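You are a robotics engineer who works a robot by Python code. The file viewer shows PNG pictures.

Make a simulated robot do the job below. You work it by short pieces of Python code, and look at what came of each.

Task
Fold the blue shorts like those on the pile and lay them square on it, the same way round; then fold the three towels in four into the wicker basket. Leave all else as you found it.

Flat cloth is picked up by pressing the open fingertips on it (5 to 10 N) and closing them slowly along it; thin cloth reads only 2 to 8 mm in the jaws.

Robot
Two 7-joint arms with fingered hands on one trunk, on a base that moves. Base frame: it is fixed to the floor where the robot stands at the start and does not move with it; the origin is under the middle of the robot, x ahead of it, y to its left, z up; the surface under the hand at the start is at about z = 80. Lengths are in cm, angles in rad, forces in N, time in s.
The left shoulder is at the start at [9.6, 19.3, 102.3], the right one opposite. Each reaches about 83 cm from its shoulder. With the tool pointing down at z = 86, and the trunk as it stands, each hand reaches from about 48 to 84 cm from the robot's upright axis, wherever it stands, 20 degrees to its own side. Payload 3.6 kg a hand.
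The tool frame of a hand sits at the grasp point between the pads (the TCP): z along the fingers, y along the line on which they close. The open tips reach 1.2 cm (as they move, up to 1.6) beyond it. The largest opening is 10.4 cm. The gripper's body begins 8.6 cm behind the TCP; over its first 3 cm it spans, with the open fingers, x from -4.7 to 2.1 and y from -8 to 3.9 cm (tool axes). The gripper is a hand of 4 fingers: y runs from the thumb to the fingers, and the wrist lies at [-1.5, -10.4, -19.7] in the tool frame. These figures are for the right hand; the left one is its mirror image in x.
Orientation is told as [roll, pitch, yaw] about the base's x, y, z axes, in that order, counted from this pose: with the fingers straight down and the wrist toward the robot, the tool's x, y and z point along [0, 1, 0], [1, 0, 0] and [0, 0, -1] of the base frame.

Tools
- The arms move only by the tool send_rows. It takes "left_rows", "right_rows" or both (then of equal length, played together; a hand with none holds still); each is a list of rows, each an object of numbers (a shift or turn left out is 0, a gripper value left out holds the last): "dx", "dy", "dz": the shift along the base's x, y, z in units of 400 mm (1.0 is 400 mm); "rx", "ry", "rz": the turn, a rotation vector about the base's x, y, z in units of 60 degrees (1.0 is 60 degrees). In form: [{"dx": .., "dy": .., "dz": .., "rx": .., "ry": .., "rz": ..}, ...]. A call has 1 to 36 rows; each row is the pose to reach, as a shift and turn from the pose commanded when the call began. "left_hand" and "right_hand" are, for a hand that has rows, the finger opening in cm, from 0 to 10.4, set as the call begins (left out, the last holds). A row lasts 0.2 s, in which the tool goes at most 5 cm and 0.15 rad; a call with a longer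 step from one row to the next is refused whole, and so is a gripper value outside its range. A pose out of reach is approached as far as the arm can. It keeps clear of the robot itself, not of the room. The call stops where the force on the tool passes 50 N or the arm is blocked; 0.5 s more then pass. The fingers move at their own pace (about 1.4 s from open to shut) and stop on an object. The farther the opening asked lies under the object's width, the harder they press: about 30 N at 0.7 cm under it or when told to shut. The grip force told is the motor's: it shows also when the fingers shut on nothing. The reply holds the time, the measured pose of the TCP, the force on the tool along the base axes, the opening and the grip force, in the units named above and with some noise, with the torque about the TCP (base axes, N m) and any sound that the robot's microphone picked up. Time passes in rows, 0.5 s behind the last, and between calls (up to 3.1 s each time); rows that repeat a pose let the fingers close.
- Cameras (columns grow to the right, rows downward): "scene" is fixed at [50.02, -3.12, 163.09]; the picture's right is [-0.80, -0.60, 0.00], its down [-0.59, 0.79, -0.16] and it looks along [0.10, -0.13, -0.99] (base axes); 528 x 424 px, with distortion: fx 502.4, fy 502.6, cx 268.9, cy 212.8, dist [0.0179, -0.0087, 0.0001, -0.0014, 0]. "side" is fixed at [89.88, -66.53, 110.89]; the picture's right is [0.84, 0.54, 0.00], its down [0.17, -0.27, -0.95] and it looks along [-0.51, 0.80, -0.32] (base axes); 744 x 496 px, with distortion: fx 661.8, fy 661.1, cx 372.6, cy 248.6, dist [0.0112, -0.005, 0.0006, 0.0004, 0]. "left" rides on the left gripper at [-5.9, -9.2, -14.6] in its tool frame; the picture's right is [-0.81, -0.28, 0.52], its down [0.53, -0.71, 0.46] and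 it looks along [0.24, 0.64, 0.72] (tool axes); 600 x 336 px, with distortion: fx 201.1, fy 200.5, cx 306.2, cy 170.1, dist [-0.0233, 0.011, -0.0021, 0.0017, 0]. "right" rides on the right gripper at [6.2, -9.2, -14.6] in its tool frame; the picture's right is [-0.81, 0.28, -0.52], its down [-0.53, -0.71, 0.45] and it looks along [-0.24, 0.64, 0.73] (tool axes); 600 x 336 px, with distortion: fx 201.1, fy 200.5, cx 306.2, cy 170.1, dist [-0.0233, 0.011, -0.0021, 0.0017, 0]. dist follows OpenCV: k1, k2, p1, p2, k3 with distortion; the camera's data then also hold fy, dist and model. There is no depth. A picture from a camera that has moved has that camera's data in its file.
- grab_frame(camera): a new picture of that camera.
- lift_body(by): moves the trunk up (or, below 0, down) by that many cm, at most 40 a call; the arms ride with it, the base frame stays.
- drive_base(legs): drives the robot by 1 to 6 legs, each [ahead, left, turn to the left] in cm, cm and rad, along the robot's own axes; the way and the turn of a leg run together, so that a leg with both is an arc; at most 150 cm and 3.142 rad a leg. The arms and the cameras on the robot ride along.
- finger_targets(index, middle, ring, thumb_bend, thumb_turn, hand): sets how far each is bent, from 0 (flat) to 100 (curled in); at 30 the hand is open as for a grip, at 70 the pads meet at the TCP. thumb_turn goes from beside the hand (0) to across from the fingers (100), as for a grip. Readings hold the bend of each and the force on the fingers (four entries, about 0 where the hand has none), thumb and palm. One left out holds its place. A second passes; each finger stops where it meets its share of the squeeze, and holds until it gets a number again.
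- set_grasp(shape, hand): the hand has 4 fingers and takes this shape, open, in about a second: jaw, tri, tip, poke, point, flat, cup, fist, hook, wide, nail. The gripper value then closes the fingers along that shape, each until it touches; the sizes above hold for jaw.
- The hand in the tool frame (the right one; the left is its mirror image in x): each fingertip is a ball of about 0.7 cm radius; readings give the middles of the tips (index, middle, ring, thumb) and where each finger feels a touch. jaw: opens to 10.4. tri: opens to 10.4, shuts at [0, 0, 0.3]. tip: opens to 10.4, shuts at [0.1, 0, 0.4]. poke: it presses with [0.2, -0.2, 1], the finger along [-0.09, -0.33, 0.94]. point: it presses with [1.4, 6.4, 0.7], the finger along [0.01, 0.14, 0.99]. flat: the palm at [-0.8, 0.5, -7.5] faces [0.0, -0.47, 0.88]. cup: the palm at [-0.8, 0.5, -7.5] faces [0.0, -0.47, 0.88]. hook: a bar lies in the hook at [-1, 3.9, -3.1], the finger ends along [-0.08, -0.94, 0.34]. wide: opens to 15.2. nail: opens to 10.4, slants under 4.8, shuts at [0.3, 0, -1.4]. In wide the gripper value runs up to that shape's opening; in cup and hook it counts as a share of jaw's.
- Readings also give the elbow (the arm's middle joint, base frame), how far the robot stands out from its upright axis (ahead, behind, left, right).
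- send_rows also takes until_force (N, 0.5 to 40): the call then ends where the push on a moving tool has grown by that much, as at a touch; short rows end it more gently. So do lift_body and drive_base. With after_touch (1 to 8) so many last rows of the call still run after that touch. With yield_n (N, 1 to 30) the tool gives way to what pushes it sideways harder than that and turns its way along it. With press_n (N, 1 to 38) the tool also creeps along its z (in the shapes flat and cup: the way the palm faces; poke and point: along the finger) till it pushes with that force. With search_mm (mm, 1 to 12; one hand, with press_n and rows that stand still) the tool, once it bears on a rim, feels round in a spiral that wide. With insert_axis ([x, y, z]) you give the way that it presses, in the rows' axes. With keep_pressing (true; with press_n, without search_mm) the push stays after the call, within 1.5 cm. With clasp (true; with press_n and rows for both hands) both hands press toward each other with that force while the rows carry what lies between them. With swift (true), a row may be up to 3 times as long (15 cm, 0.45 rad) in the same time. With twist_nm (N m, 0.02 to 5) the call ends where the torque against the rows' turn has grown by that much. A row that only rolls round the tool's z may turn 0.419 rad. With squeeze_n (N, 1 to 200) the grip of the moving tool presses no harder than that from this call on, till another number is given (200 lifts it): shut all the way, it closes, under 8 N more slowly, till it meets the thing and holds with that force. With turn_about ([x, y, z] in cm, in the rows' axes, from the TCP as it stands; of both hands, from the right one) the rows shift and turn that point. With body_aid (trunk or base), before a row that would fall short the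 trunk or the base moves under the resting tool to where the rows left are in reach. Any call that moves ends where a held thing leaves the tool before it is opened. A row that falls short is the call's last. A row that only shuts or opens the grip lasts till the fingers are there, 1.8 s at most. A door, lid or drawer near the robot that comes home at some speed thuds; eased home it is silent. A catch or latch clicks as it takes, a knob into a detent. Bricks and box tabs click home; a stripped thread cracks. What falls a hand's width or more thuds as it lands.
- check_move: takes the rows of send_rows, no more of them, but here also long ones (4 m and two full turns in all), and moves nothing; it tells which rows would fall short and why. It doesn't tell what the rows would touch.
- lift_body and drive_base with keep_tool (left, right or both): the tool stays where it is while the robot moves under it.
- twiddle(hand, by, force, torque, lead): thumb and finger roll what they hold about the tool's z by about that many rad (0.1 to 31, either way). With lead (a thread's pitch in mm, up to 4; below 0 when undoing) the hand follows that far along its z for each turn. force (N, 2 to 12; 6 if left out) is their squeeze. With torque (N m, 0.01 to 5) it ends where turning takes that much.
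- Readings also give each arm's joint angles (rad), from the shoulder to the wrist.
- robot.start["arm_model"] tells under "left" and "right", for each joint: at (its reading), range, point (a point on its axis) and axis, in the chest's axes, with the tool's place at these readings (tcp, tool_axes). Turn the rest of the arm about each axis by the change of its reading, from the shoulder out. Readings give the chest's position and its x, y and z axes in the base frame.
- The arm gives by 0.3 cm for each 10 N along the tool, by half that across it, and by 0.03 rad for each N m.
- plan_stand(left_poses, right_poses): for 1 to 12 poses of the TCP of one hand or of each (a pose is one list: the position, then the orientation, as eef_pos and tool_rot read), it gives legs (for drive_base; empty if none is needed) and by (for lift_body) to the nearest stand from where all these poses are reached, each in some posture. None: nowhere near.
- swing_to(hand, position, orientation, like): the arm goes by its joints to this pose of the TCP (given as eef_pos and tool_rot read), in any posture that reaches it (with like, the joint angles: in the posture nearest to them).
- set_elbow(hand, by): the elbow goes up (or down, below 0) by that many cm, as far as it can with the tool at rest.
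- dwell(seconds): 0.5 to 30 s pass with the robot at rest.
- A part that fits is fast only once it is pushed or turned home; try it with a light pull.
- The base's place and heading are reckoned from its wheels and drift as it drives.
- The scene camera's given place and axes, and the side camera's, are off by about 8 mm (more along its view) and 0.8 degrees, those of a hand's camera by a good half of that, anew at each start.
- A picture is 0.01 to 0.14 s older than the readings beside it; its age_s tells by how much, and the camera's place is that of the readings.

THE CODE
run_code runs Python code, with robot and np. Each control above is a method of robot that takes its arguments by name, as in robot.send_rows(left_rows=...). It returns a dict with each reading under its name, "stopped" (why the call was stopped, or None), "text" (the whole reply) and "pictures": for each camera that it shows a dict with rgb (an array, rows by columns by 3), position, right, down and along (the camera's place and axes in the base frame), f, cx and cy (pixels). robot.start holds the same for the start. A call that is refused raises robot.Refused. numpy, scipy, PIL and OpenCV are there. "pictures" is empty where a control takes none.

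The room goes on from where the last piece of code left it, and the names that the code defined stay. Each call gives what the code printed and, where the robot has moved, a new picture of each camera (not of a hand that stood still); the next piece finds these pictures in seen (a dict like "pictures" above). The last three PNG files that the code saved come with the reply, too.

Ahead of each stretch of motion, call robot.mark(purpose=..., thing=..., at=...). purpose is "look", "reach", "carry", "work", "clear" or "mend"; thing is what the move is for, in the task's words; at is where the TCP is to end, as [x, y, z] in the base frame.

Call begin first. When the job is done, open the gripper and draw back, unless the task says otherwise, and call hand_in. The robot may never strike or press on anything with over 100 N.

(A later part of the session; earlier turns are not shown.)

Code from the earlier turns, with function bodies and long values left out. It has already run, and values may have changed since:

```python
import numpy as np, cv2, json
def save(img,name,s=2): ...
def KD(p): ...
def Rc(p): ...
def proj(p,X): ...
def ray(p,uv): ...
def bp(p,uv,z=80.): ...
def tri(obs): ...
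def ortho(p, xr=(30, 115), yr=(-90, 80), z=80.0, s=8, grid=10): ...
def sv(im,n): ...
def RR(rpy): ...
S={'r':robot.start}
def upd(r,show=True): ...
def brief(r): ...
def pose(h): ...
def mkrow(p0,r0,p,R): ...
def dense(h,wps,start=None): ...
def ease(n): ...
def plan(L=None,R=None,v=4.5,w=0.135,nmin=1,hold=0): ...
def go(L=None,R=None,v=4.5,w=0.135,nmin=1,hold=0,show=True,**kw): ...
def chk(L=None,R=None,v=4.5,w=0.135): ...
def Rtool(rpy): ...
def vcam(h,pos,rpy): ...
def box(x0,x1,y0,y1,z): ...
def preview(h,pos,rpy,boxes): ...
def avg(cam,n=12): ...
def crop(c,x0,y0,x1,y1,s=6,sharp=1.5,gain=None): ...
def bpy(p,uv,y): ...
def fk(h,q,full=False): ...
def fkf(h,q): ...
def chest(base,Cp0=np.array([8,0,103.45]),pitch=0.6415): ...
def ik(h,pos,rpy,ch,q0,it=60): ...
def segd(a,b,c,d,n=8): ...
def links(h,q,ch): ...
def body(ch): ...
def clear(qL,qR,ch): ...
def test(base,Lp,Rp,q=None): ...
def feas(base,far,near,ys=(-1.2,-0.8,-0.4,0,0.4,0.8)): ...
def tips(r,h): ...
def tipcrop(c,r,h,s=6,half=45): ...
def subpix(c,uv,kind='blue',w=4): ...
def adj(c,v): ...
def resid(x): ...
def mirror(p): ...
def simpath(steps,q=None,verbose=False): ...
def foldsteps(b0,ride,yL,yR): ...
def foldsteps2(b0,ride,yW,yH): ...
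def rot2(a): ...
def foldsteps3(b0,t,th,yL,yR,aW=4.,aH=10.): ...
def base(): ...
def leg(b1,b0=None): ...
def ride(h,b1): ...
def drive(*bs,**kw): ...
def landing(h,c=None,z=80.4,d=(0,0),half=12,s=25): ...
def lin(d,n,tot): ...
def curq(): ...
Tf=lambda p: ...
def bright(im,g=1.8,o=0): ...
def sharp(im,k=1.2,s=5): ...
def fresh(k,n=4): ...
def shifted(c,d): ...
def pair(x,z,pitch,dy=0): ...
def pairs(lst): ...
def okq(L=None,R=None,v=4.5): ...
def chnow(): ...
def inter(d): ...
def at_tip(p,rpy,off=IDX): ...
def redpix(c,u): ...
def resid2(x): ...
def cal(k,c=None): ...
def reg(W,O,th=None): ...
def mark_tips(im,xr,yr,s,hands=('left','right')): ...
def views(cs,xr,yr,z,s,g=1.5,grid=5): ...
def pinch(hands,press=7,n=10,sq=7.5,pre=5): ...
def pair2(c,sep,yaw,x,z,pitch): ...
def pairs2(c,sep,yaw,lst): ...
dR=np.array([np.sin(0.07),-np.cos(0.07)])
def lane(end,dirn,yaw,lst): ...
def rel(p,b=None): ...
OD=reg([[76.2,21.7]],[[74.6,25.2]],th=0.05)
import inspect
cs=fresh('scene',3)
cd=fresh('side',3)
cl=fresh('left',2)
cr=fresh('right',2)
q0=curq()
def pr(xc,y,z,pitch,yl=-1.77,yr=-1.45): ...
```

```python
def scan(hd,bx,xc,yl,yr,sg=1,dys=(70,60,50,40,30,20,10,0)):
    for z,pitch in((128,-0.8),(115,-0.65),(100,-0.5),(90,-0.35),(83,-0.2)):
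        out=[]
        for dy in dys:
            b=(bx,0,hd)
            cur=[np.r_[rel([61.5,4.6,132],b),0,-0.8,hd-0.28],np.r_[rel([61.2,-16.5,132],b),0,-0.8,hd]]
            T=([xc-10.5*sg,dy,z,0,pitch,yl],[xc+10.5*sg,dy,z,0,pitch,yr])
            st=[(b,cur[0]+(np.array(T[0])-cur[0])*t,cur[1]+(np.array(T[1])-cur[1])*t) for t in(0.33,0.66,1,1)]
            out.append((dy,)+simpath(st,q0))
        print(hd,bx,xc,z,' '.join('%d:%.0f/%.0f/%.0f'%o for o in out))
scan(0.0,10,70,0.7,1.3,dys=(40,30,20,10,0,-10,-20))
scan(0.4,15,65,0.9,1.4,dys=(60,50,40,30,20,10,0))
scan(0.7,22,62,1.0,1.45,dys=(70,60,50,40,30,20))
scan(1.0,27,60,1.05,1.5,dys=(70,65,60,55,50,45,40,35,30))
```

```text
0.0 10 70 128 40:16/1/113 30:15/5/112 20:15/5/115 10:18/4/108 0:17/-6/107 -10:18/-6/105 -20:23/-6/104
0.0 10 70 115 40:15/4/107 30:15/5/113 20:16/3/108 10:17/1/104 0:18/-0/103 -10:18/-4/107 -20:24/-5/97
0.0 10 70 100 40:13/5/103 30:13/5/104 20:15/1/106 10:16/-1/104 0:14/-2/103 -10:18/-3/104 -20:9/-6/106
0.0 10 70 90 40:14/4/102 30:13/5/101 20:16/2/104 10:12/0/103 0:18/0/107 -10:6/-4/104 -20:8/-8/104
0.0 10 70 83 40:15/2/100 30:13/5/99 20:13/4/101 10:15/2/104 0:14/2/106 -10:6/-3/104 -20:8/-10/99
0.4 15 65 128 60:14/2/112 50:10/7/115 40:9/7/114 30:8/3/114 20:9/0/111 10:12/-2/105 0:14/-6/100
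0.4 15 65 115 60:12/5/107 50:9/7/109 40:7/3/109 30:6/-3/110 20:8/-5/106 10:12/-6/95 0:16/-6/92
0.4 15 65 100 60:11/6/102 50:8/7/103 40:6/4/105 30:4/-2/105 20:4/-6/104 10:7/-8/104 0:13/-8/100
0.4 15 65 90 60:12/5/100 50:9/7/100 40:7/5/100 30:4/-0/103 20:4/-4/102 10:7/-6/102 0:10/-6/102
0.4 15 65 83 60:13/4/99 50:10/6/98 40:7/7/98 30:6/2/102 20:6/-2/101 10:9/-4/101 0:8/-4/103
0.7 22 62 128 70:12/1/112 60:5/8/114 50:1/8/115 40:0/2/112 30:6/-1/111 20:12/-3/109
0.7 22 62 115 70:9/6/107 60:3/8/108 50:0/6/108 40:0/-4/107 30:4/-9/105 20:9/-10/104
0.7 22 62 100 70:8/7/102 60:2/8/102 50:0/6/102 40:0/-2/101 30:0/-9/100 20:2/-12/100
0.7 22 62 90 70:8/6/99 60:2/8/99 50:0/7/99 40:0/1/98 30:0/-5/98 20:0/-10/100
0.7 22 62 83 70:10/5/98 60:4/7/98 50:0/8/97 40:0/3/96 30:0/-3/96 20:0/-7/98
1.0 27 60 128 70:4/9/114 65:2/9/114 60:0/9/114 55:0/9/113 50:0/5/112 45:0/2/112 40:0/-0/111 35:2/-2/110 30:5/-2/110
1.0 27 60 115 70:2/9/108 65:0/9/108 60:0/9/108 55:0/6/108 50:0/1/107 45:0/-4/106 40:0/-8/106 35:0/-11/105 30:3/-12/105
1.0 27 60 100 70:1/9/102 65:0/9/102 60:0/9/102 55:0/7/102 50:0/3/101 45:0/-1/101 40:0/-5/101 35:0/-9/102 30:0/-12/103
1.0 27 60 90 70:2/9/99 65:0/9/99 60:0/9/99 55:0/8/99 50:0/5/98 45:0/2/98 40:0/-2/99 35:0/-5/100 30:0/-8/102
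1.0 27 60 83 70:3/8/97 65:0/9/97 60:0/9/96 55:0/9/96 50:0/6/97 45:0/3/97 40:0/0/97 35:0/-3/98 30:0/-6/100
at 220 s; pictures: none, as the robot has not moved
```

```python
TY=-1.2; uo=np.array([-np.cos(TY),-np.sin(TY)]); no=np.array([-np.sin(TY),np.cos(TY)])
c0=np.array([79,-46.])
def op(s,z,pitch,dl=-0.3,dr=0.05,sep=21.):
    m=c0+uo*s; return ([*(m+no*sep/2),z],[0,pitch,TY+dl]),([*(m-no*sep/2),z],[0,pitch,TY+dr])
def six(p): return np.r_[p[0],p[1]]
for B0 in[(29,20,-0.92),(29,17,-0.92),(29,17,-1.05),(29,14,-1.0)]:
    B0=np.array(B0); B1=B0+np.r_[uo*16,0]
    cur=[np.r_[rel([61.5,4.6,132],B0),0,-0.8,B0[2]-0.28],np.r_[rel([61.2,-16.5,132],B0),0,-0.8,B0[2]]]
    T=[six(p) for p in op(0,128.5,-1.2)]
    st=[(B0,cur[0]+(T[0]-cur[0])*t,cur[1]+(T[1]-cur[1])*t) for t in(0.33,0.66,1,1)]
    print(B0,'start',simpath(st,q0))
    for b,a in[(B0,(6,124,-1.1)),(B0,(14,116,-0.9)),(B0,(23,106.5,-0.7)),(B1,(39,106.5,-0.7)),(B1,(46,96,-0.45,-0.4)),(B1,(53,88,-0.2,-0.5)),(B1,(57,86,0,-0.5)),(B1,(55,82,0,-0.5))]:
        T=[six(p) for p in op(*a)]; st.append((b,T[0],T[1]))
        q=dict(q0); 
        for bb,Lp,Rp in st:
            ch=chest(bb); e=[]
            for h,p in(('left',Lp),('right',Rp)):
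                q[h],e_,el=ik(h,p[:3],p[3:],ch,q[h],40); e.append(e_)
        print('   ',a,np.round(e,1),np.round(clear(q['left'],q['right'],ch),1))
```

```text
[29.   20.   -0.92] start (np.float64(4.1), np.float64(7.4), np.float64(110.4))
    (6, 124, -1.1) [2.7 0. ] [11.7 12.2]
    (14, 116, -0.9) [9.2 0. ] [14.6  8.3]
    (23, 106.5, -0.7) [15.8  0. ] [12.8  2. ]
    (39, 106.5, -0.7) [15.8  0. ] [12.8  2. ]
    (46, 96, -0.45, -0.4) [18.8  0. ] [11.4  0.7]
    (53, 88, -0.2, -0.5) [21.1  0. ] [9.6 0.8]
    (57, 86, 0, -0.5) [22.5  0. ] [7.8 0.4]
    (55, 82, 0, -0.5) [21.2  0. ] [9.  4.2]
[29.   17.   -0.92] start (np.float64(0.7), np.float64(9.1), np.float64(110.6))
    (6, 124, -1.1) [4.4 0. ] [13.  11.3]
    (14, 116, -0.9) [10.6  0. ] [13.9  6. ]
    (23, 106.5, -0.7) [17.  0.] [11.8 -0.3]
    (39, 106.5, -0.7) [17.  0.] [11.8 -0.3]
    (46, 96, -0.45, -0.4) [20.  0.] [10. -1.]
    (53, 88, -0.2, -0.5) [22.4  0. ] [ 8.  -0.8]
    (57, 86, 0, -0.5) [23.8  0. ] [ 6.5 -1.2]
    (55, 82, 0, -0.5) [22.6  0. ] [7.9 2.6]
[29.   17.   -1.05] start (np.float64(0.0), np.float64(8.9), np.float64(109.6))
    (6, 124, -1.1) [0. 0.] [10.  9.]
    (14, 116, -0.9) [0. 0.] [10.   4.9]
    (23, 106.5, -0.7) [0. 0.] [ 9.8 -0.2]
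    (39, 106.5, -0.7) [0. 0.] [ 9.8 -0.2]
    (46, 96, -0.45, -0.4) [0. 0.] [10.7 -0.4]
    (53, 88, -0.2, -0.5) [0. 0.] [ 9.5 -0.2]
    (57, 86, 0, -0.5) [0. 0.] [ 9.3 -0.4]
    (55, 82, 0, -0.5) [0. 0.] [9.5 3.1]
[29. 14. -1.] start (np.float64(0.0), np.float64(9.2), np.float64(108.8))
    (6, 124, -1.1) [0. 0.] [10.   8.3]
    (14, 116, -0.9) [0. 0.] [10.   3.3]
    (23, 106.5, -0.7) [0. 0.] [ 9.8 -2.1]
    (39, 106.5, -0.7) [0. 0.] [ 9.8 -2.1]
    (46, 96, -0.45, -0.4) [0. 0.] [10.7 -2.3]
    (53, 88, -0.2, -0.5) [0. 0.] [ 7.7 -1.6]
    (57, 86, 0, -0.5) [0. 0.] [ 7.4 -1.8]
    (55, 82, 0, -0.5) [0. 0.] [8.9 1.5]
at 220 s; pictures: none, as the robot has not moved
```

```python
def trial(B0,dv,A,Bq,p0=-1.05):
    B0=np.array(B0); B1=B0+np.r_[uo*dv,0]
    cur=[np.r_[rel([61.5,4.6,132],B0),0,-0.8,B0[2]-0.28],np.r_[rel([61.2,-16.5,132],B0),0,-0.8,B0[2]]]
    T=[six(p) for p in op(0,128.5,p0,-0.25)]
    st=[(B0,cur[0]+(T[0]-cur[0])*t,cur[1]+(T[1]-cur[1])*t,'st') for t in(0.33,0.66,1)]
    for b,lst in((B0,A),(B1,Bq)):
        for a in lst:
            T=[six(p) for p in op(*a)]; st.append((b,T[0],T[1],a))
    q=dict(q0); print(B0,B1)
    for bb,Lp,Rp,a in st:
        ch=chest(bb); e=[]; els=[]
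        for h,p in(('left',Lp),('right',Rp)):
            q[h],e_,el=ik(h,p[:3],p[3:],ch,q[h],60); e.append(e_); els.append(el[2])
        print('   ',a,np.round(e,1),np.round(clear(q['left'],q['right'],ch),1),np.round(els),np.round(q['left'],1),np.round(q['right'],1))
A=[(6,124,-0.9),(14,116,-0.6),(22,107.5,-0.3)]
Bq=[(40,107.5,-0.3),(46,97,-0.2,-0.4),(53,88,-0.1,-0.5),(57,86,0,-0.5),(55,82,0,-0.5)]
trial((29,18,-1.03),18,A,Bq)
trial((28,19,-1.0),18,A,Bq)
```

```text
[29.   18.   -1.03] [22.47756042 34.77670355 -1.03      ]
    st [0. 0.] [ 8.9 13.9] [113. 116.] [ 2.6  0.5 -0.9  1.3  1.  -1.1  0.5] [ 2.7  0.5 -1.1  1.4 -2.5  1.3 -2.3]
    st [0. 0.] [ 9.  12.7] [112. 116.] [ 2.5  0.5 -0.9  1.1  1.1 -0.8  0.2] [ 2.6  0.3 -1.2  1.2 -2.7  1.2 -2.2]
    st [0.3 0. ] [9.  8.8] [116. 115.] [ 2.6  0.2 -0.7  0.2  1.6 -0.7 -0.8] [ 2.6  0.  -1.3  0.8 -2.9  1.  -2.1]
    (6, 124, -0.9) [3.4 0. ] [12.1 10.2] [119. 114.] [ 2.7  0.3 -0.7  0.   1.6 -0.9 -0.9] [ 2.6  0.1 -1.2  1.2 -2.8  1.3 -2.1]
    (14, 116, -0.6) [7.9 0. ] [12.2  7.9] [119. 113.] [ 2.7  0.3 -0.8  0.   1.5 -1.3 -0.7] [ 2.5  0.2 -1.2  1.5 -2.5  1.7 -2. ]
    (22, 107.5, -0.3) [12.  0.] [9.4 5.2] [118. 110.] [ 2.7  0.3 -0.9  0.   1.4 -1.6 -0.7] [ 2.4  0.2 -1.1  1.7 -2.3  2.  -1.9]
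    (40, 107.5, -0.3) [12.  0.] [9.4 5.2] [118. 110.] [ 2.7  0.3 -0.9  0.   1.4 -1.6 -0.7] [ 2.4  0.2 -1.1  1.7 -2.3  2.  -1.9]
    (46, 97, -0.2, -0.4) [17.  0.] [8.7 2.4] [113. 106.] [ 2.5  0.4 -0.9  0.   1.4 -1.7 -0.9] [ 2.3  0.2 -1.3  2.  -2.2  2.  -1.5]
    (53, 88, -0.1, -0.5) [21.2  0. ] [8.  2.1] [107. 103.] [ 2.3  0.5 -0.8  0.   1.5 -1.8 -1.1] [ 2.2  0.2 -1.4  2.2 -2.2  2.  -1.2]
    (57, 86, 0, -0.5) [23.3  0. ] [6.7 1.2] [106. 103.] [ 2.3  0.5 -0.8  0.   1.4 -1.8 -1.1] [ 2.2  0.1 -1.4  2.2 -2.1  2.  -1.1]
    (55, 82, 0, -0.5) [22.1  0. ] [8.1 4.9] [103. 101.] [ 2.2  0.5 -0.8  0.   1.4 -1.7 -1.2] [ 2.2  0.2 -1.5  2.2 -2.2  1.9 -1.2]
[28. 19. -1.] [21.47756042 35.77670355 -1.        ]
    st [0. 0.] [ 8.9 14.3] [114. 116.] [ 2.6  0.5 -0.9  1.3  1.  -1.   0.5] [ 2.7  0.5 -1.1  1.4 -2.5  1.3 -2.3]
    st [0. 0.] [ 9.  13.3] [112. 116.] [ 2.5  0.4 -0.9  1.   1.1 -0.8  0.1] [ 2.6  0.3 -1.2  1.2 -2.7  1.2 -2.2]
    st [2.5 0. ] [7.8 8.6] [117. 115.] [ 2.5  0.3 -0.7  0.4  1.6 -0.6 -0.7] [ 2.6 -0.  -1.3  0.7 -2.9  1.  -2.1]
    (6, 124, -0.9) [0. 0.] [10.  10.9] [111. 114.] [ 2.4  0.5 -0.9  0.8  1.5 -0.8 -0.4] [ 2.6  0.1 -1.3  1.1 -2.8  1.3 -2.1]
    (14, 116, -0.6) [0. 0.] [9.6 9. ] [108. 113.] [ 2.4  0.8 -1.   1.3  1.5 -1.  -0. ] [ 2.5  0.2 -1.2  1.4 -2.6  1.7 -2. ]
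    (22, 107.5, -0.3) [0. 0.] [8.6 6.4] [106. 110.] [ 2.3  0.9 -1.   1.6  1.5 -1.3  0.1] [ 2.4  0.2 -1.1  1.7 -2.4  2.  -1.9]
    (40, 107.5, -0.3) [0. 0.] [8.6 6.4] [106. 110.] [ 2.3  0.9 -1.   1.6  1.5 -1.3  0.1] [ 2.4  0.2 -1.1  1.7 -2.4  2.  -1.9]
    (46, 97, -0.2, -0.4) [0. 0.] [9.5 3.6] [102. 105.] [ 2.1  1.2 -1.   1.9  1.6 -1.2  0.1] [ 2.3  0.2 -1.2  1.9 -2.3  2.  -1.6]
    (53, 88, -0.1, -0.5) [0. 0.] [10.2  3.1] [101. 104.] [ 1.9  1.4 -1.1  2.1  1.6 -1.  -0. ] [ 2.2  0.2 -1.4  2.1 -2.2  2.  -1.2]
    (57, 86, 0, -0.5) [0. 0.] [9.5 2.2] [102. 102.] [ 1.9  1.5 -1.1  2.2  1.6 -1.1  0. ] [ 2.2  0.2 -1.4  2.2 -2.1  2.  -1.2]
    (55, 82, 0, -0.5) [0. 0.] [9.5 5.9] [100. 100.] [ 1.8  1.4 -1.2  2.1  1.5 -1.  -0. ] [ 2.1  0.2 -1.5  2.1 -2.2  1.9 -1.2]
at 220 s; pictures: none, as the robot has not moved
```

```python
B0=np.array([29,17,-1.03])
robot.mark(purpose='carry',thing='orange towel',at=[*op(0,129.5,-1.05)[1][0]])
drive(B0)
L,R=op(0,129.5,-1.05,-0.25)
m=okq([L],[R]); print(m)
if m.startswith('every'):
    go([L],[R],v=3.0)
cs=fresh('scene',3); cd=fresh('side',3)
sv(crop(cs,0,0,528,424,2),'a.png'); sv(crop(cd,0,0,744,496,1.6),'b.png')
sv(ortho(cs,(35,115),(-75,35),80,8,5),'c.png')
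```

```text
t 227.6 stopped: stopped in leg 1: the robot was blocked (the scanner: something stands in the base's way); the commanded pose is now the measured one base [27.51, 18.0, -0.979]
  left [65.5, -30.78, 132.0] [-0.007, -0.798, -1.26] F [-1.3, 0.1, -0.6] w 0.0 gf 22.1 ff [0.0, 0.0, 0.1, 0.0, 0.0, 0.0] elb [72.3, 5.7, 116.9]
  right [47.8, -42.32, 132.0] [0.0, -0.806, -0.967] F [2.6, 2.5, -1.1] w 0.0 gf 22.3 ff [0.1, 0.0, 0.1, 0.1, 0.0, 0.0] elb [15.3, -28.7, 116.6]
  >> stops so far: 1 | stopped in leg 1: the robot was blocked (the scanner: something stands in the base's way); the commanded pose is now the measured one
left hand would fall short: row 7, 8 (row 7: the arm is stretched; short by 1.6 cm and 0.017 rad; the last pose is in reach with the trunk moved by 15.0 cm; with body_aid the robot looks for a place from which the rows are in reac
at 228 s; pictures: scene, right, left, side, a.png, b.png, c.png
```

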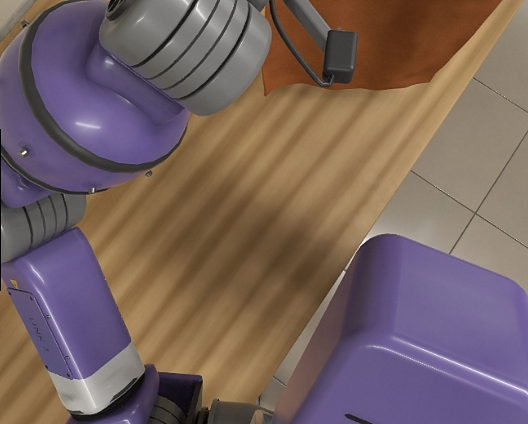

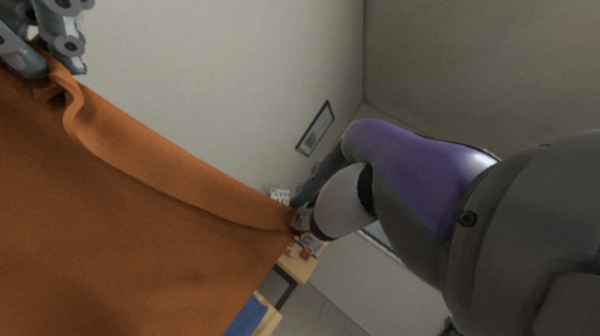

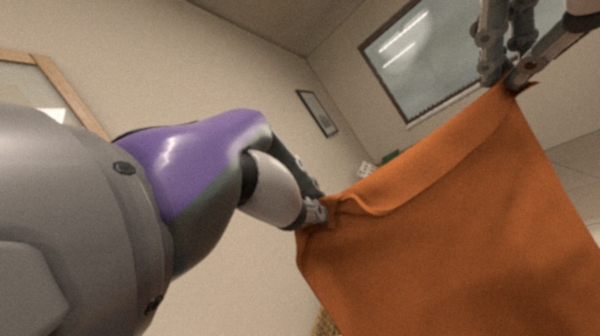

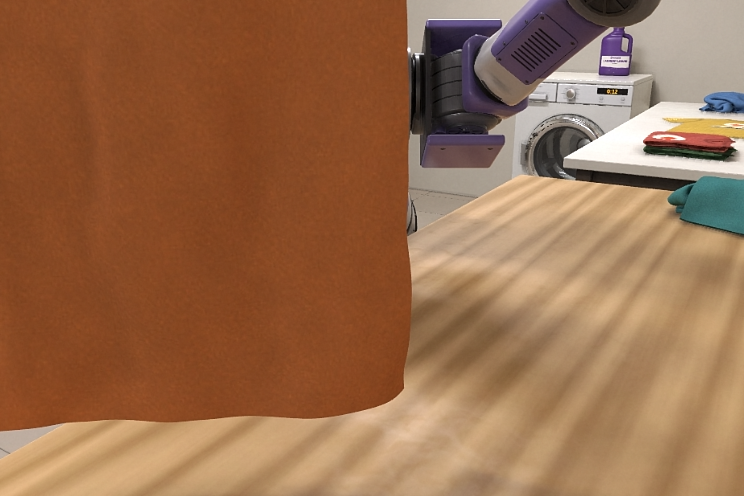

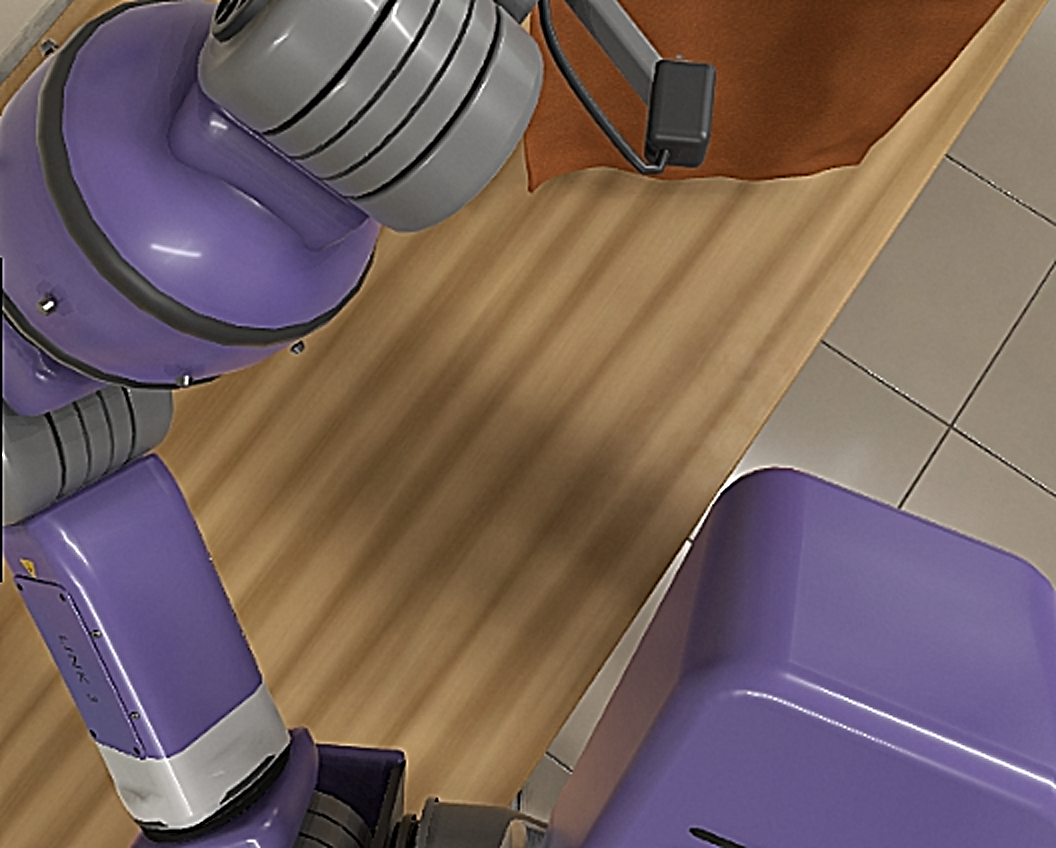

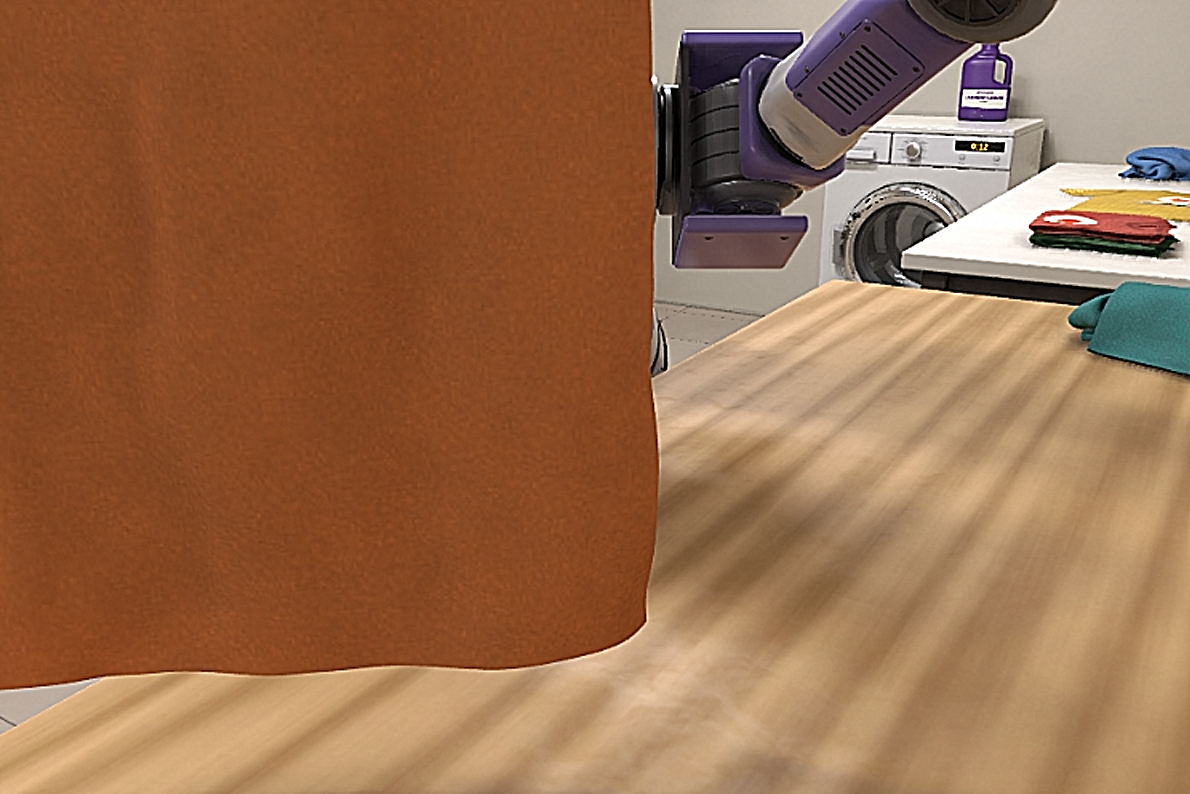

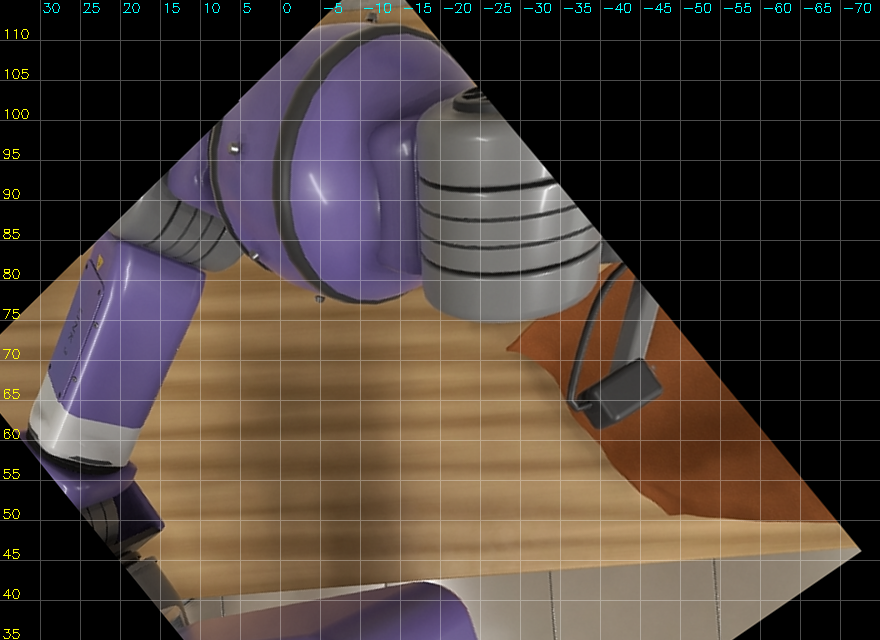

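```python
B0=base(); q0=curq()
TY=-1.25; uo=np.array([-np.cos(TY),-np.sin(TY)]); no=np.array([-np.sin(TY),np.cos(TY)])
c0=np.array([77.5,-43.5])
L,R=op(0,128.5,-1.0,-0.25); print(okq([L],[R]))
A=[(0,128.5,-1.0,-0.25),(8,124,-0.85,-0.25),(17,115,-0.6,-0.3),(27,105,-0.35,-0.35)]
pa=[op(*a) for a in A]
robot_chk=chk([p[0] for p in pa],[p[1] for p in pa])
def trial2(B1,Bq):
    cur=[np.r_[pose(h)[0],pose(h)[1]] for h in('left','right')]
    T=[six(p) for p in op(*A[0])]
    st=[(B0,cur[0]+(T[0]-cur[0])*t,cur[1]+(T[1]-cur[1])*t,'st') for t in(0.5,)]
    for a in A[1:]:
        T=[six(p) for p in op(*a)]; st.append((B0,T[0],T[1],a))
    for t in(0.33,0.66,1): st.append((B0+(np.array(B1)-B0)*t,T[0],T[1],'keep'))
    for a in Bq:
        T=[six(p) for p in op(*a)]; st.append((np.array(B1),T[0],T[1],a))
    q=dict(q0); print(B1)
    for bb,Lp,Rp,a in st:
        ch=chest(bb); e=[]; els=[]
        for h,p in(('left',Lp),('right',Rp)):
            q[h],e_,el=ik(h,p[:3],p[3:],ch,q[h],60); e.append(e_); els.append(el[2])
        print('   ',a,np.round(e,1),np.round(clear(q['left'],q['right'],ch),1),np.round(els),np.round(q['left'],1),np.round(q['right'],1))
Bq=[(38,97,-0.3,-0.4),(48,89,-0.15,-0.5),(56,86,0,-0.5),(54,82,0,-0.5)]
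trial2((18,38,-0.92),Bq)
trial2((20,41,-1.0),Bq)
```

```text
left hand would fall short: row 8 (row 8: the arm is stretched; short by 1.2 cm and 0.017 rad; the last pose is in reach with the trunk moved by 5.0 cm; with body_aid the robot looks for a place from which the rows are in reach)
24 rows: left hand would fall short: row 8, 9, 10 (row 8: the arm is stretched; short by 1.5 cm and 0.035 rad; another posture of the arm reaches the last pose; with body_aid the robot looks for a place from which the rows are in reach)
left fingertips at the last pose, as now bent (base frame): [[78.3, -15.4, 104.8], [80.0, -15.2, 104.8], [81.6, -14.6, 105.0], [78.9, -13.9, 104.3]]
right fingertips at the last pose, as now bent (base frame): [[59.9, -21.6, 104.7], [58.4, -22.2, 104.7], [56.5, -22.2, 105.0], [58.7, -20.5, 104.4]]
(18, 38, -0.92)
    st [0. 0.] [ 9.  13.2] [113. 117.] [ 2.5  0.5 -0.9  1.2  1.1 -0.9  0.3] [ 2.7  0.4 -1.2  1.4 -2.6  1.4 -2.2]
    (8, 124, -0.85, -0.25) [0. 0.] [9.1 8.5] [109. 116.] [ 2.4  0.6 -0.8  1.   1.5 -0.9 -0.2] [ 2.6  0.2 -1.3  1.3 -2.7  1.6 -2. ]
    (17, 115, -0.6, -0.3) [0. 0.] [9.6 4.1] [105. 114.] [ 2.3  0.9 -0.8  1.5  1.5 -1.1 -0. ] [ 2.6  0.2 -1.2  1.6 -2.5  1.9 -1.9]
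    (27, 105, -0.35, -0.35) [0. 0.] [ 9.5 -1.6] [103. 116.] [ 2.1  1.2 -0.8  1.8  1.7 -1.2  0. ] [ 2.7  0.2 -1.4  1.9 -2.   2.  -1.4]
    keep [0. 0.] [9.6 4.4] [103. 115.] [ 2.1  0.9 -0.9  1.5  1.6 -1.2 -0.1] [ 2.6  0.2 -1.5  1.7 -2.1  1.8 -1.6]
    keep [0. 0.] [9.6 9.7] [104. 114.] [ 2.2  0.7 -0.9  1.1  1.5 -1.2 -0.3] [ 2.6  0.2 -1.5  1.5 -2.2  1.7 -1.7]
    keep [0.2 0. ] [ 9.4 13.1] [111. 113.] [ 2.5  0.2 -0.9  0.2  1.6 -1.2 -0.8] [ 2.6  0.2 -1.5  1.2 -2.2  1.5 -1.9]
    (38, 97, -0.3, -0.4) [0. 0.] [10.1  9.6] [ 99. 110.] [ 2.   0.8 -0.9  1.3  1.5 -1.2 -0.3] [ 2.5  0.3 -1.6  1.7 -2.2  1.7 -1.5]
    (48, 89, -0.15, -0.5) [0. 0.] [10.6  6.9] [ 97. 107.] [ 1.8  1.1 -0.8  1.7  1.6 -1.2 -0.3] [ 2.4  0.2 -1.6  1.9 -2.2  1.9 -1.3]
    (56, 86, 0, -0.5) [0. 0.] [9.5 4.7] [ 98. 104.] [ 1.7  1.3 -0.8  1.9  1.6 -1.2 -0.2] [ 2.3  0.1 -1.5  2.  -2.   2.  -1.1]
    (54, 82, 0, -0.5) [0. 0.] [9.5 8.1] [ 97. 102.] [ 1.6  1.2 -0.9  1.9  1.6 -1.1 -0.3] [ 2.2  0.2 -1.6  2.  -2.1  1.9 -1.1]
(20, 41, -1.0)
    st [0. 0.] [ 9.  13.2] [113. 117.] [ 2.5  0.5 -0.9  1.2  1.1 -0.9  0.3] [ 2.7  0.4 -1.2  1.4 -2.6  1.4 -2.2]
    (8, 124, -0.85, -0.25) [0. 0.] [9.1 8.5] [109. 116.] [ 2.4  0.6 -0.8  1.   1.5 -0.9 -0.2] [ 2.6  0.2 -1.3  1.3 -2.7  1.6 -2. ]
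    (17, 115, -0.6, -0.3) [0. 0.] [9.6 4.1] [105. 114.] [ 2.3  0.9 -0.8  1.5  1.5 -1.1 -0. ] [ 2.6  0.2 -1.2  1.6 -2.5  1.9 -1.9]
    (27, 105, -0.35, -0.35) [0. 0.] [ 9.5 -1.6] [103. 116.] [ 2.1  1.2 -0.8  1.8  1.7 -1.2  0. ] [ 2.7  0.2 -1.4  1.9 -2.   2.  -1.4]
    keep [0. 0.] [9.6 4.6] [103. 115.] [ 2.1  1.  -0.9  1.6  1.6 -1.2 -0. ] [ 2.6  0.2 -1.5  1.7 -2.1  1.8 -1.6]
    keep [0. 0.] [ 9.6 10. ] [104. 114.] [ 2.2  0.7 -0.9  1.2  1.5 -1.2 -0.2] [ 2.6  0.2 -1.5  1.5 -2.2  1.6 -1.8]
    keep [0. 0.] [ 9.5 12.5] [109. 113.] [ 2.4  0.4 -0.9  0.4  1.5 -1.2 -0.6] [ 2.5  0.1 -1.5  1.1 -2.2  1.4 -2. ]
    (38, 97, -0.3, -0.4) [0. 0.] [10.1 10.3] [100. 110.] [ 2.   0.9 -0.9  1.4  1.5 -1.1 -0.2] [ 2.5  0.3 -1.6  1.6 -2.3  1.6 -1.6]
    (48, 89, -0.15, -0.5) [0. 0.] [10.6  7.5] [ 98. 107.] [ 1.8  1.1 -0.9  1.7  1.6 -1.1 -0.2] [ 2.4  0.2 -1.6  1.9 -2.2  1.8 -1.3]
    (56, 86, 0, -0.5) [0. 0.] [9.5 5.1] [ 99. 104.] [ 1.7  1.3 -0.9  2.   1.6 -1.2 -0.1] [ 2.3  0.2 -1.5  2.  -2.1  1.9 -1.2]
    (54, 82, 0, -0.5) [0. 0.] [9.5 8.6] [ 98. 102.] [ 1.7  1.3 -1.   1.9  1.6 -1.1 -0.2] [ 2.2  0.2 -1.6  2.  -2.2  1.8 -1.2]
at 228 s; pictures: scene, side
```

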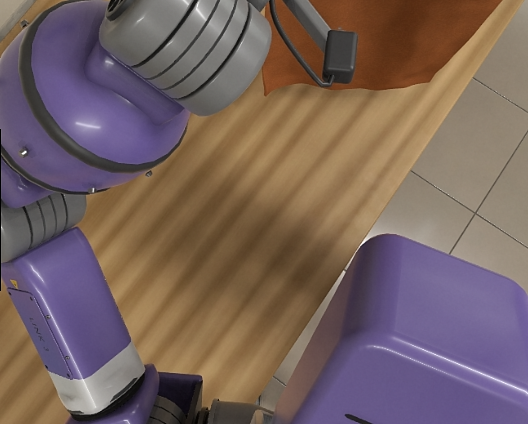

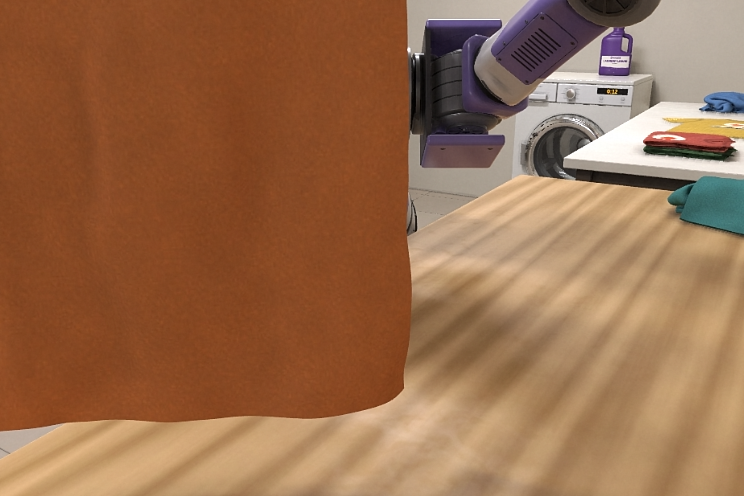

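```python
print(tri([(cd,(404,388)),(cs,(265,95))]))
print(bp(cs,[(431,81)],85.5), [bp(cd,[uv],85.5) for uv in[(10,429),(120,420),(250,415),(330,417)]])
A=[(2.5,128.5,-1.05,-0.2),(9,124.5,-0.9,-0.25),(18,116.5,-0.6,-0.3),(27,107.5,-0.35,-0.35)]
pa=[op(*a) for a in A]
print(okq([pa[0][0]],[pa[0][1]]))
print(okq([p[0] for p in pa],[p[1] for p in pa]))
```

```text
(array([ 69.79463498, -26.23805644,  86.29103255]), [array([-2.,  0.]), array([-0.9, -0.1])])
[[ 50.34004792 -45.79617425  85.5       ]] [array([[ 50.48222631, -44.4767416 ,  85.5       ]]), array([[ 55.57701003, -39.64767455,  85.5       ]]), array([[ 62.41267132, -34.14188322,  85.5       ]]), array([[ 67.09680011, -31.16787541,  85.5       ]])]
every row is in reach
right hand would fall short: row 21, 22 (row 21: the arm would meet the robot's body; short by 1.3 cm and 0.017 rad; the last pose is in reach with the trunk moved by 5.0 cm; with body_aid the robot looks for a place from which th
at 228 s; pictures: scene, side
```

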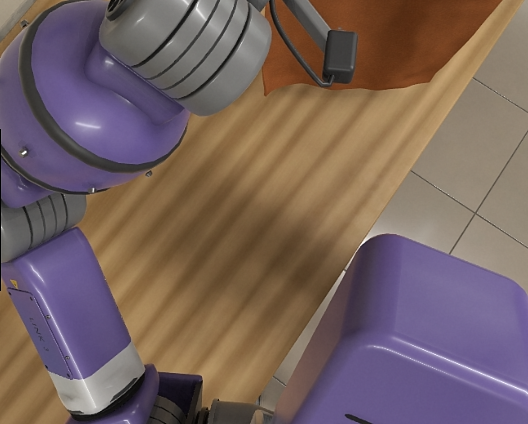

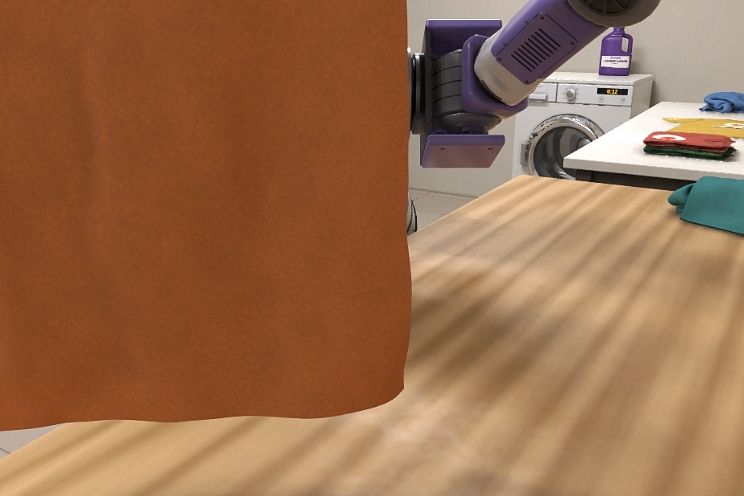

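```python
A=[(2.5,127.3,-1.05,-0.2),(9,123,-0.9,-0.25),(17,116,-0.6,-0.3),(24.5,109,-0.35,-0.35)]
pa=[op(*a) for a in A]
m=okq([p[0] for p in pa],[p[1] for p in pa]); print(m)
if m.startswith('every'):
    robot.mark(purpose='carry',thing='orange towel',at=list(pa[0][1][0]))
    mid=[((pose(h)[0]+np.array(pa[0][i][0]))/2+[0,0,1.2],(pose(h)[1]+np.array(pa[0][i][1]))/2) for i,h in enumerate(('left','right'))]
    go([mid[0],pa[0][0]],[mid[1],pa[0][1]],v=3.0)
    robot.mark(purpose='work',thing='orange towel',at=list(pa[-1][1][0]))
    go([p[0] for p in pa[1:]],[p[1] for p in pa[1:]],v=3.0)
cs=fresh('scene',3); cd=fresh('side',3)
sv(crop(cd,0,0,744,496,1.6),'b.png')
sv(ortho(cs,(35,115),(-75,35),80,8,5),'c.png')
```

```text
every row is in reach
t 230.1 stopped: None base [27.51, 18.0, -0.979]
  left [86.68, -37.85, 127.28] [0.0, -1.054, -1.45] F [-1.4, 0.5, -0.6] w 0.0 gf 22.3 ff [0.0, 0.0, 0.1, 0.1, 0.0, 0.0] elb [74.4, 4.0, 109.7]
  right [66.78, -44.44, 127.29] [-0.002, -1.054, -1.201] F [3.4, 2.6, -1.9] w 0.0 gf 21.9 ff [0.0, 0.0, 0.1, 0.0, 0.0, 0.0] elb [30.5, -24.9, 117.1]
  >> left joints allow a turn about the tool's z of: [0.0, 0.0] | right joints allow a turn about the tool's z of: [0.873, -0.873] | stops so far: 1
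t 233.1 stopped: None base [27.51, 18.0, -0.979]
  left [79.74, -16.84, 109.02] [0.0, -0.346, -1.597] F [-1.2, 0.2, -0.5] w 0.0 gf 22.0 ff [0.0, 0.1, 0.1, 0.0, 0.0, 0.0] elb [80.1, 20.9, 104.5]
  right [59.8, -23.55, 109.05] [0.002, -0.349, -1.197] F [0.9, 1.3, -0.6] w 0.0 gf 22.2 ff [0.0, 0.1, 0.0, 0.0, 0.0, 0.1] elb [29.0, -24.9, 118.3]
  >> left joints allow a turn about the tool's z of: [1.396, -2.443] | right joints allow a turn about the tool's z of: [0.0, -1.222] | stops so far: 1
at 233 s; pictures: scene, right, left, side, b.png, c.png
```

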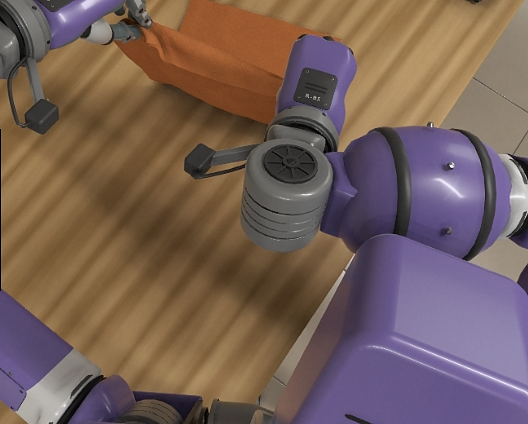

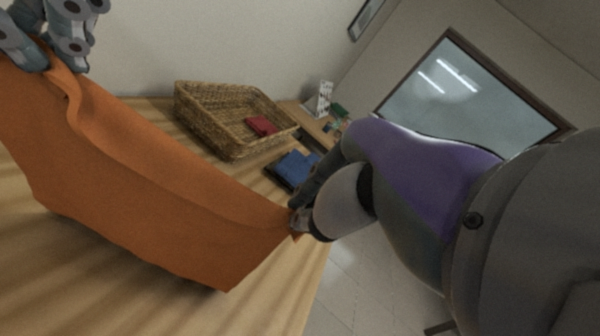

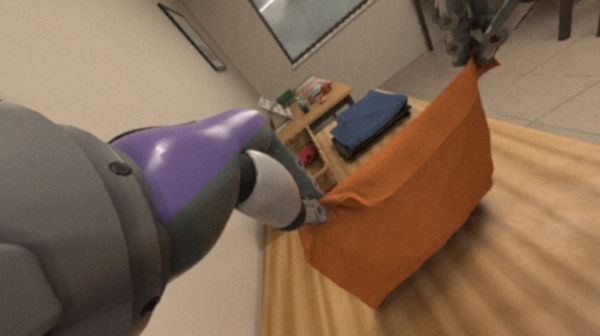

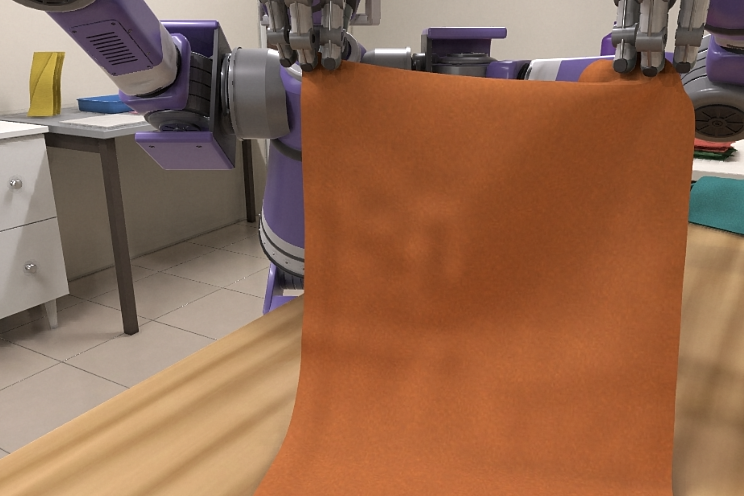

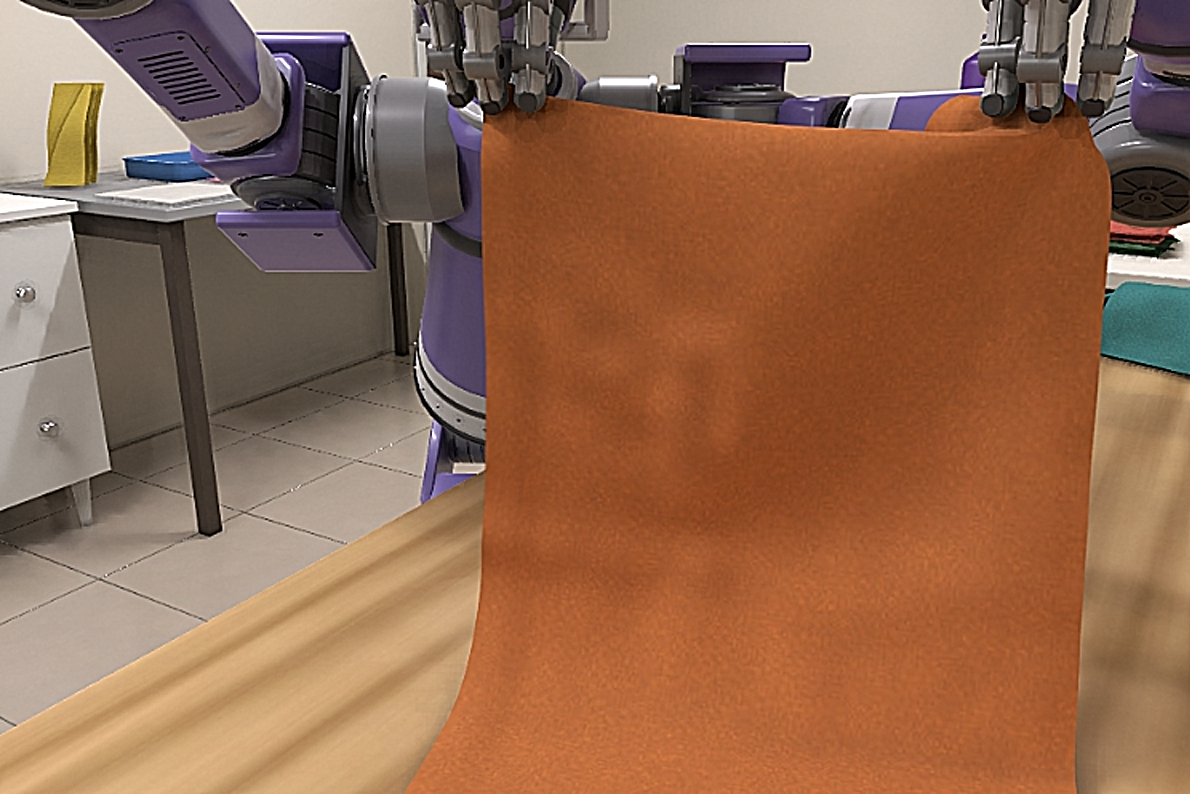

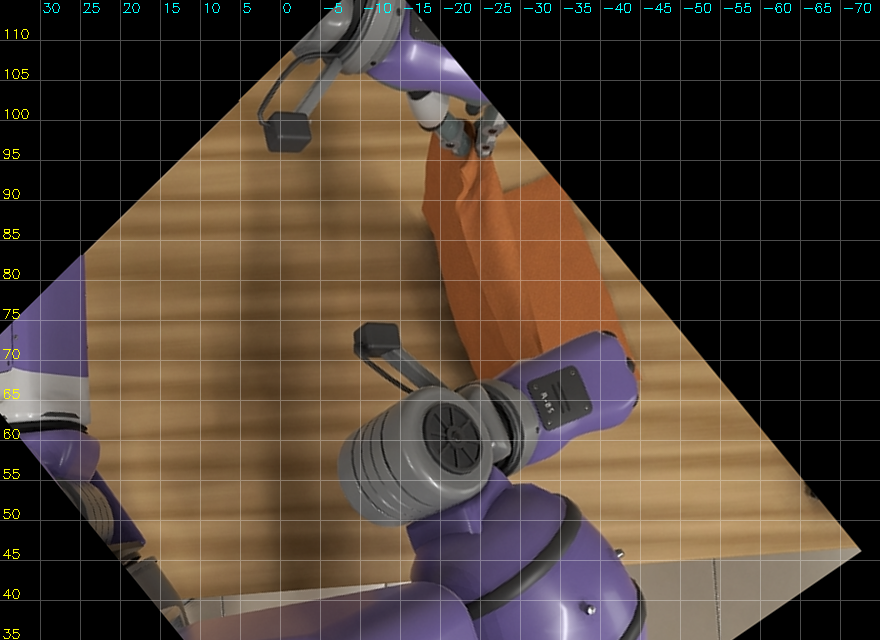

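```python
robot.mark(purpose='work',thing='orange towel',at=list(op(52,87,-0.05,-0.5)[1][0]))
drive((21,37.3,-0.98),keep_tool='both')
D=[(34,101,-0.3,-0.4),(43,93,-0.2,-0.45),(52,86.8,-0.05,-0.5)]
pd=[op(*a) for a in D]
m=okq([p[0] for p in pd],[p[1] for p in pd]); print(m)
if m.startswith('every') and S['r']['stopped'] is None:
    go([p[0] for p in pd],[p[1] for p in pd],v=3.0)
cs=fresh('scene',3); cd=fresh('side',3)
sv(crop(cd,0,0,744,496,1.6),'b.png')
sv(ortho(cs,(35,115),(-65,35),80,8,5),'c.png')
cl=fresh('left',2); cr=fresh('right',2)
sv(np.vstack([crop(cl,0,0,600,336,1.6),crop(cr,0,0,600,336,1.6)]),'a.png')
```

```text
t 238.2 stopped: None base [21.06, 37.11, -0.981]
  left [79.6, -16.91, 108.95] [0.0, -0.346, -1.599] F [-0.6, 0.3, -0.5] w 0.0 gf 21.5 ff [0.0, 0.0, 0.0, 0.0, 0.0, 0.0] elb [62.4, 18.7, 113.8]
  right [59.71, -23.62, 109.01] [0.002, -0.349, -1.197] F [1.0, 1.4, -0.5] w 0.0 gf 21.8 ff [0.0, 0.0, 0.1, 0.1, 0.0, 0.0] elb [24.9, -6.4, 114.9]
  >> stops so far: 1
every row is in reach
t 241.6 stopped: None base [21.06, 37.12, -0.981]
  left [71.1, 9.15, 86.83] [0.0, -0.051, -1.752] F [-0.7, 0.1, -0.6] w 0.0 gf 21.8 ff [0.1, 0.0, 0.1, 0.1, 0.1, 0.0] elb [72.4, 48.2, 99.4]
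  right [51.15, 2.54, 86.86] [0.002, -0.047, -1.201] F [0.2, 0.7, -0.7] w 0.0 gf 22.2 ff [0.0, 0.1, 0.0, 0.0, 0.0, 0.0] elb [25.5, -7.6, 111.3]
  >> left joints allow a turn about the tool's z of: [2.967, -2.967] | right joints allow a turn about the tool's z of: [4.712, -1.571] | stops so far: 1
at 242 s; pictures: scene, right, left, side, b.png, c.png, a.png
```

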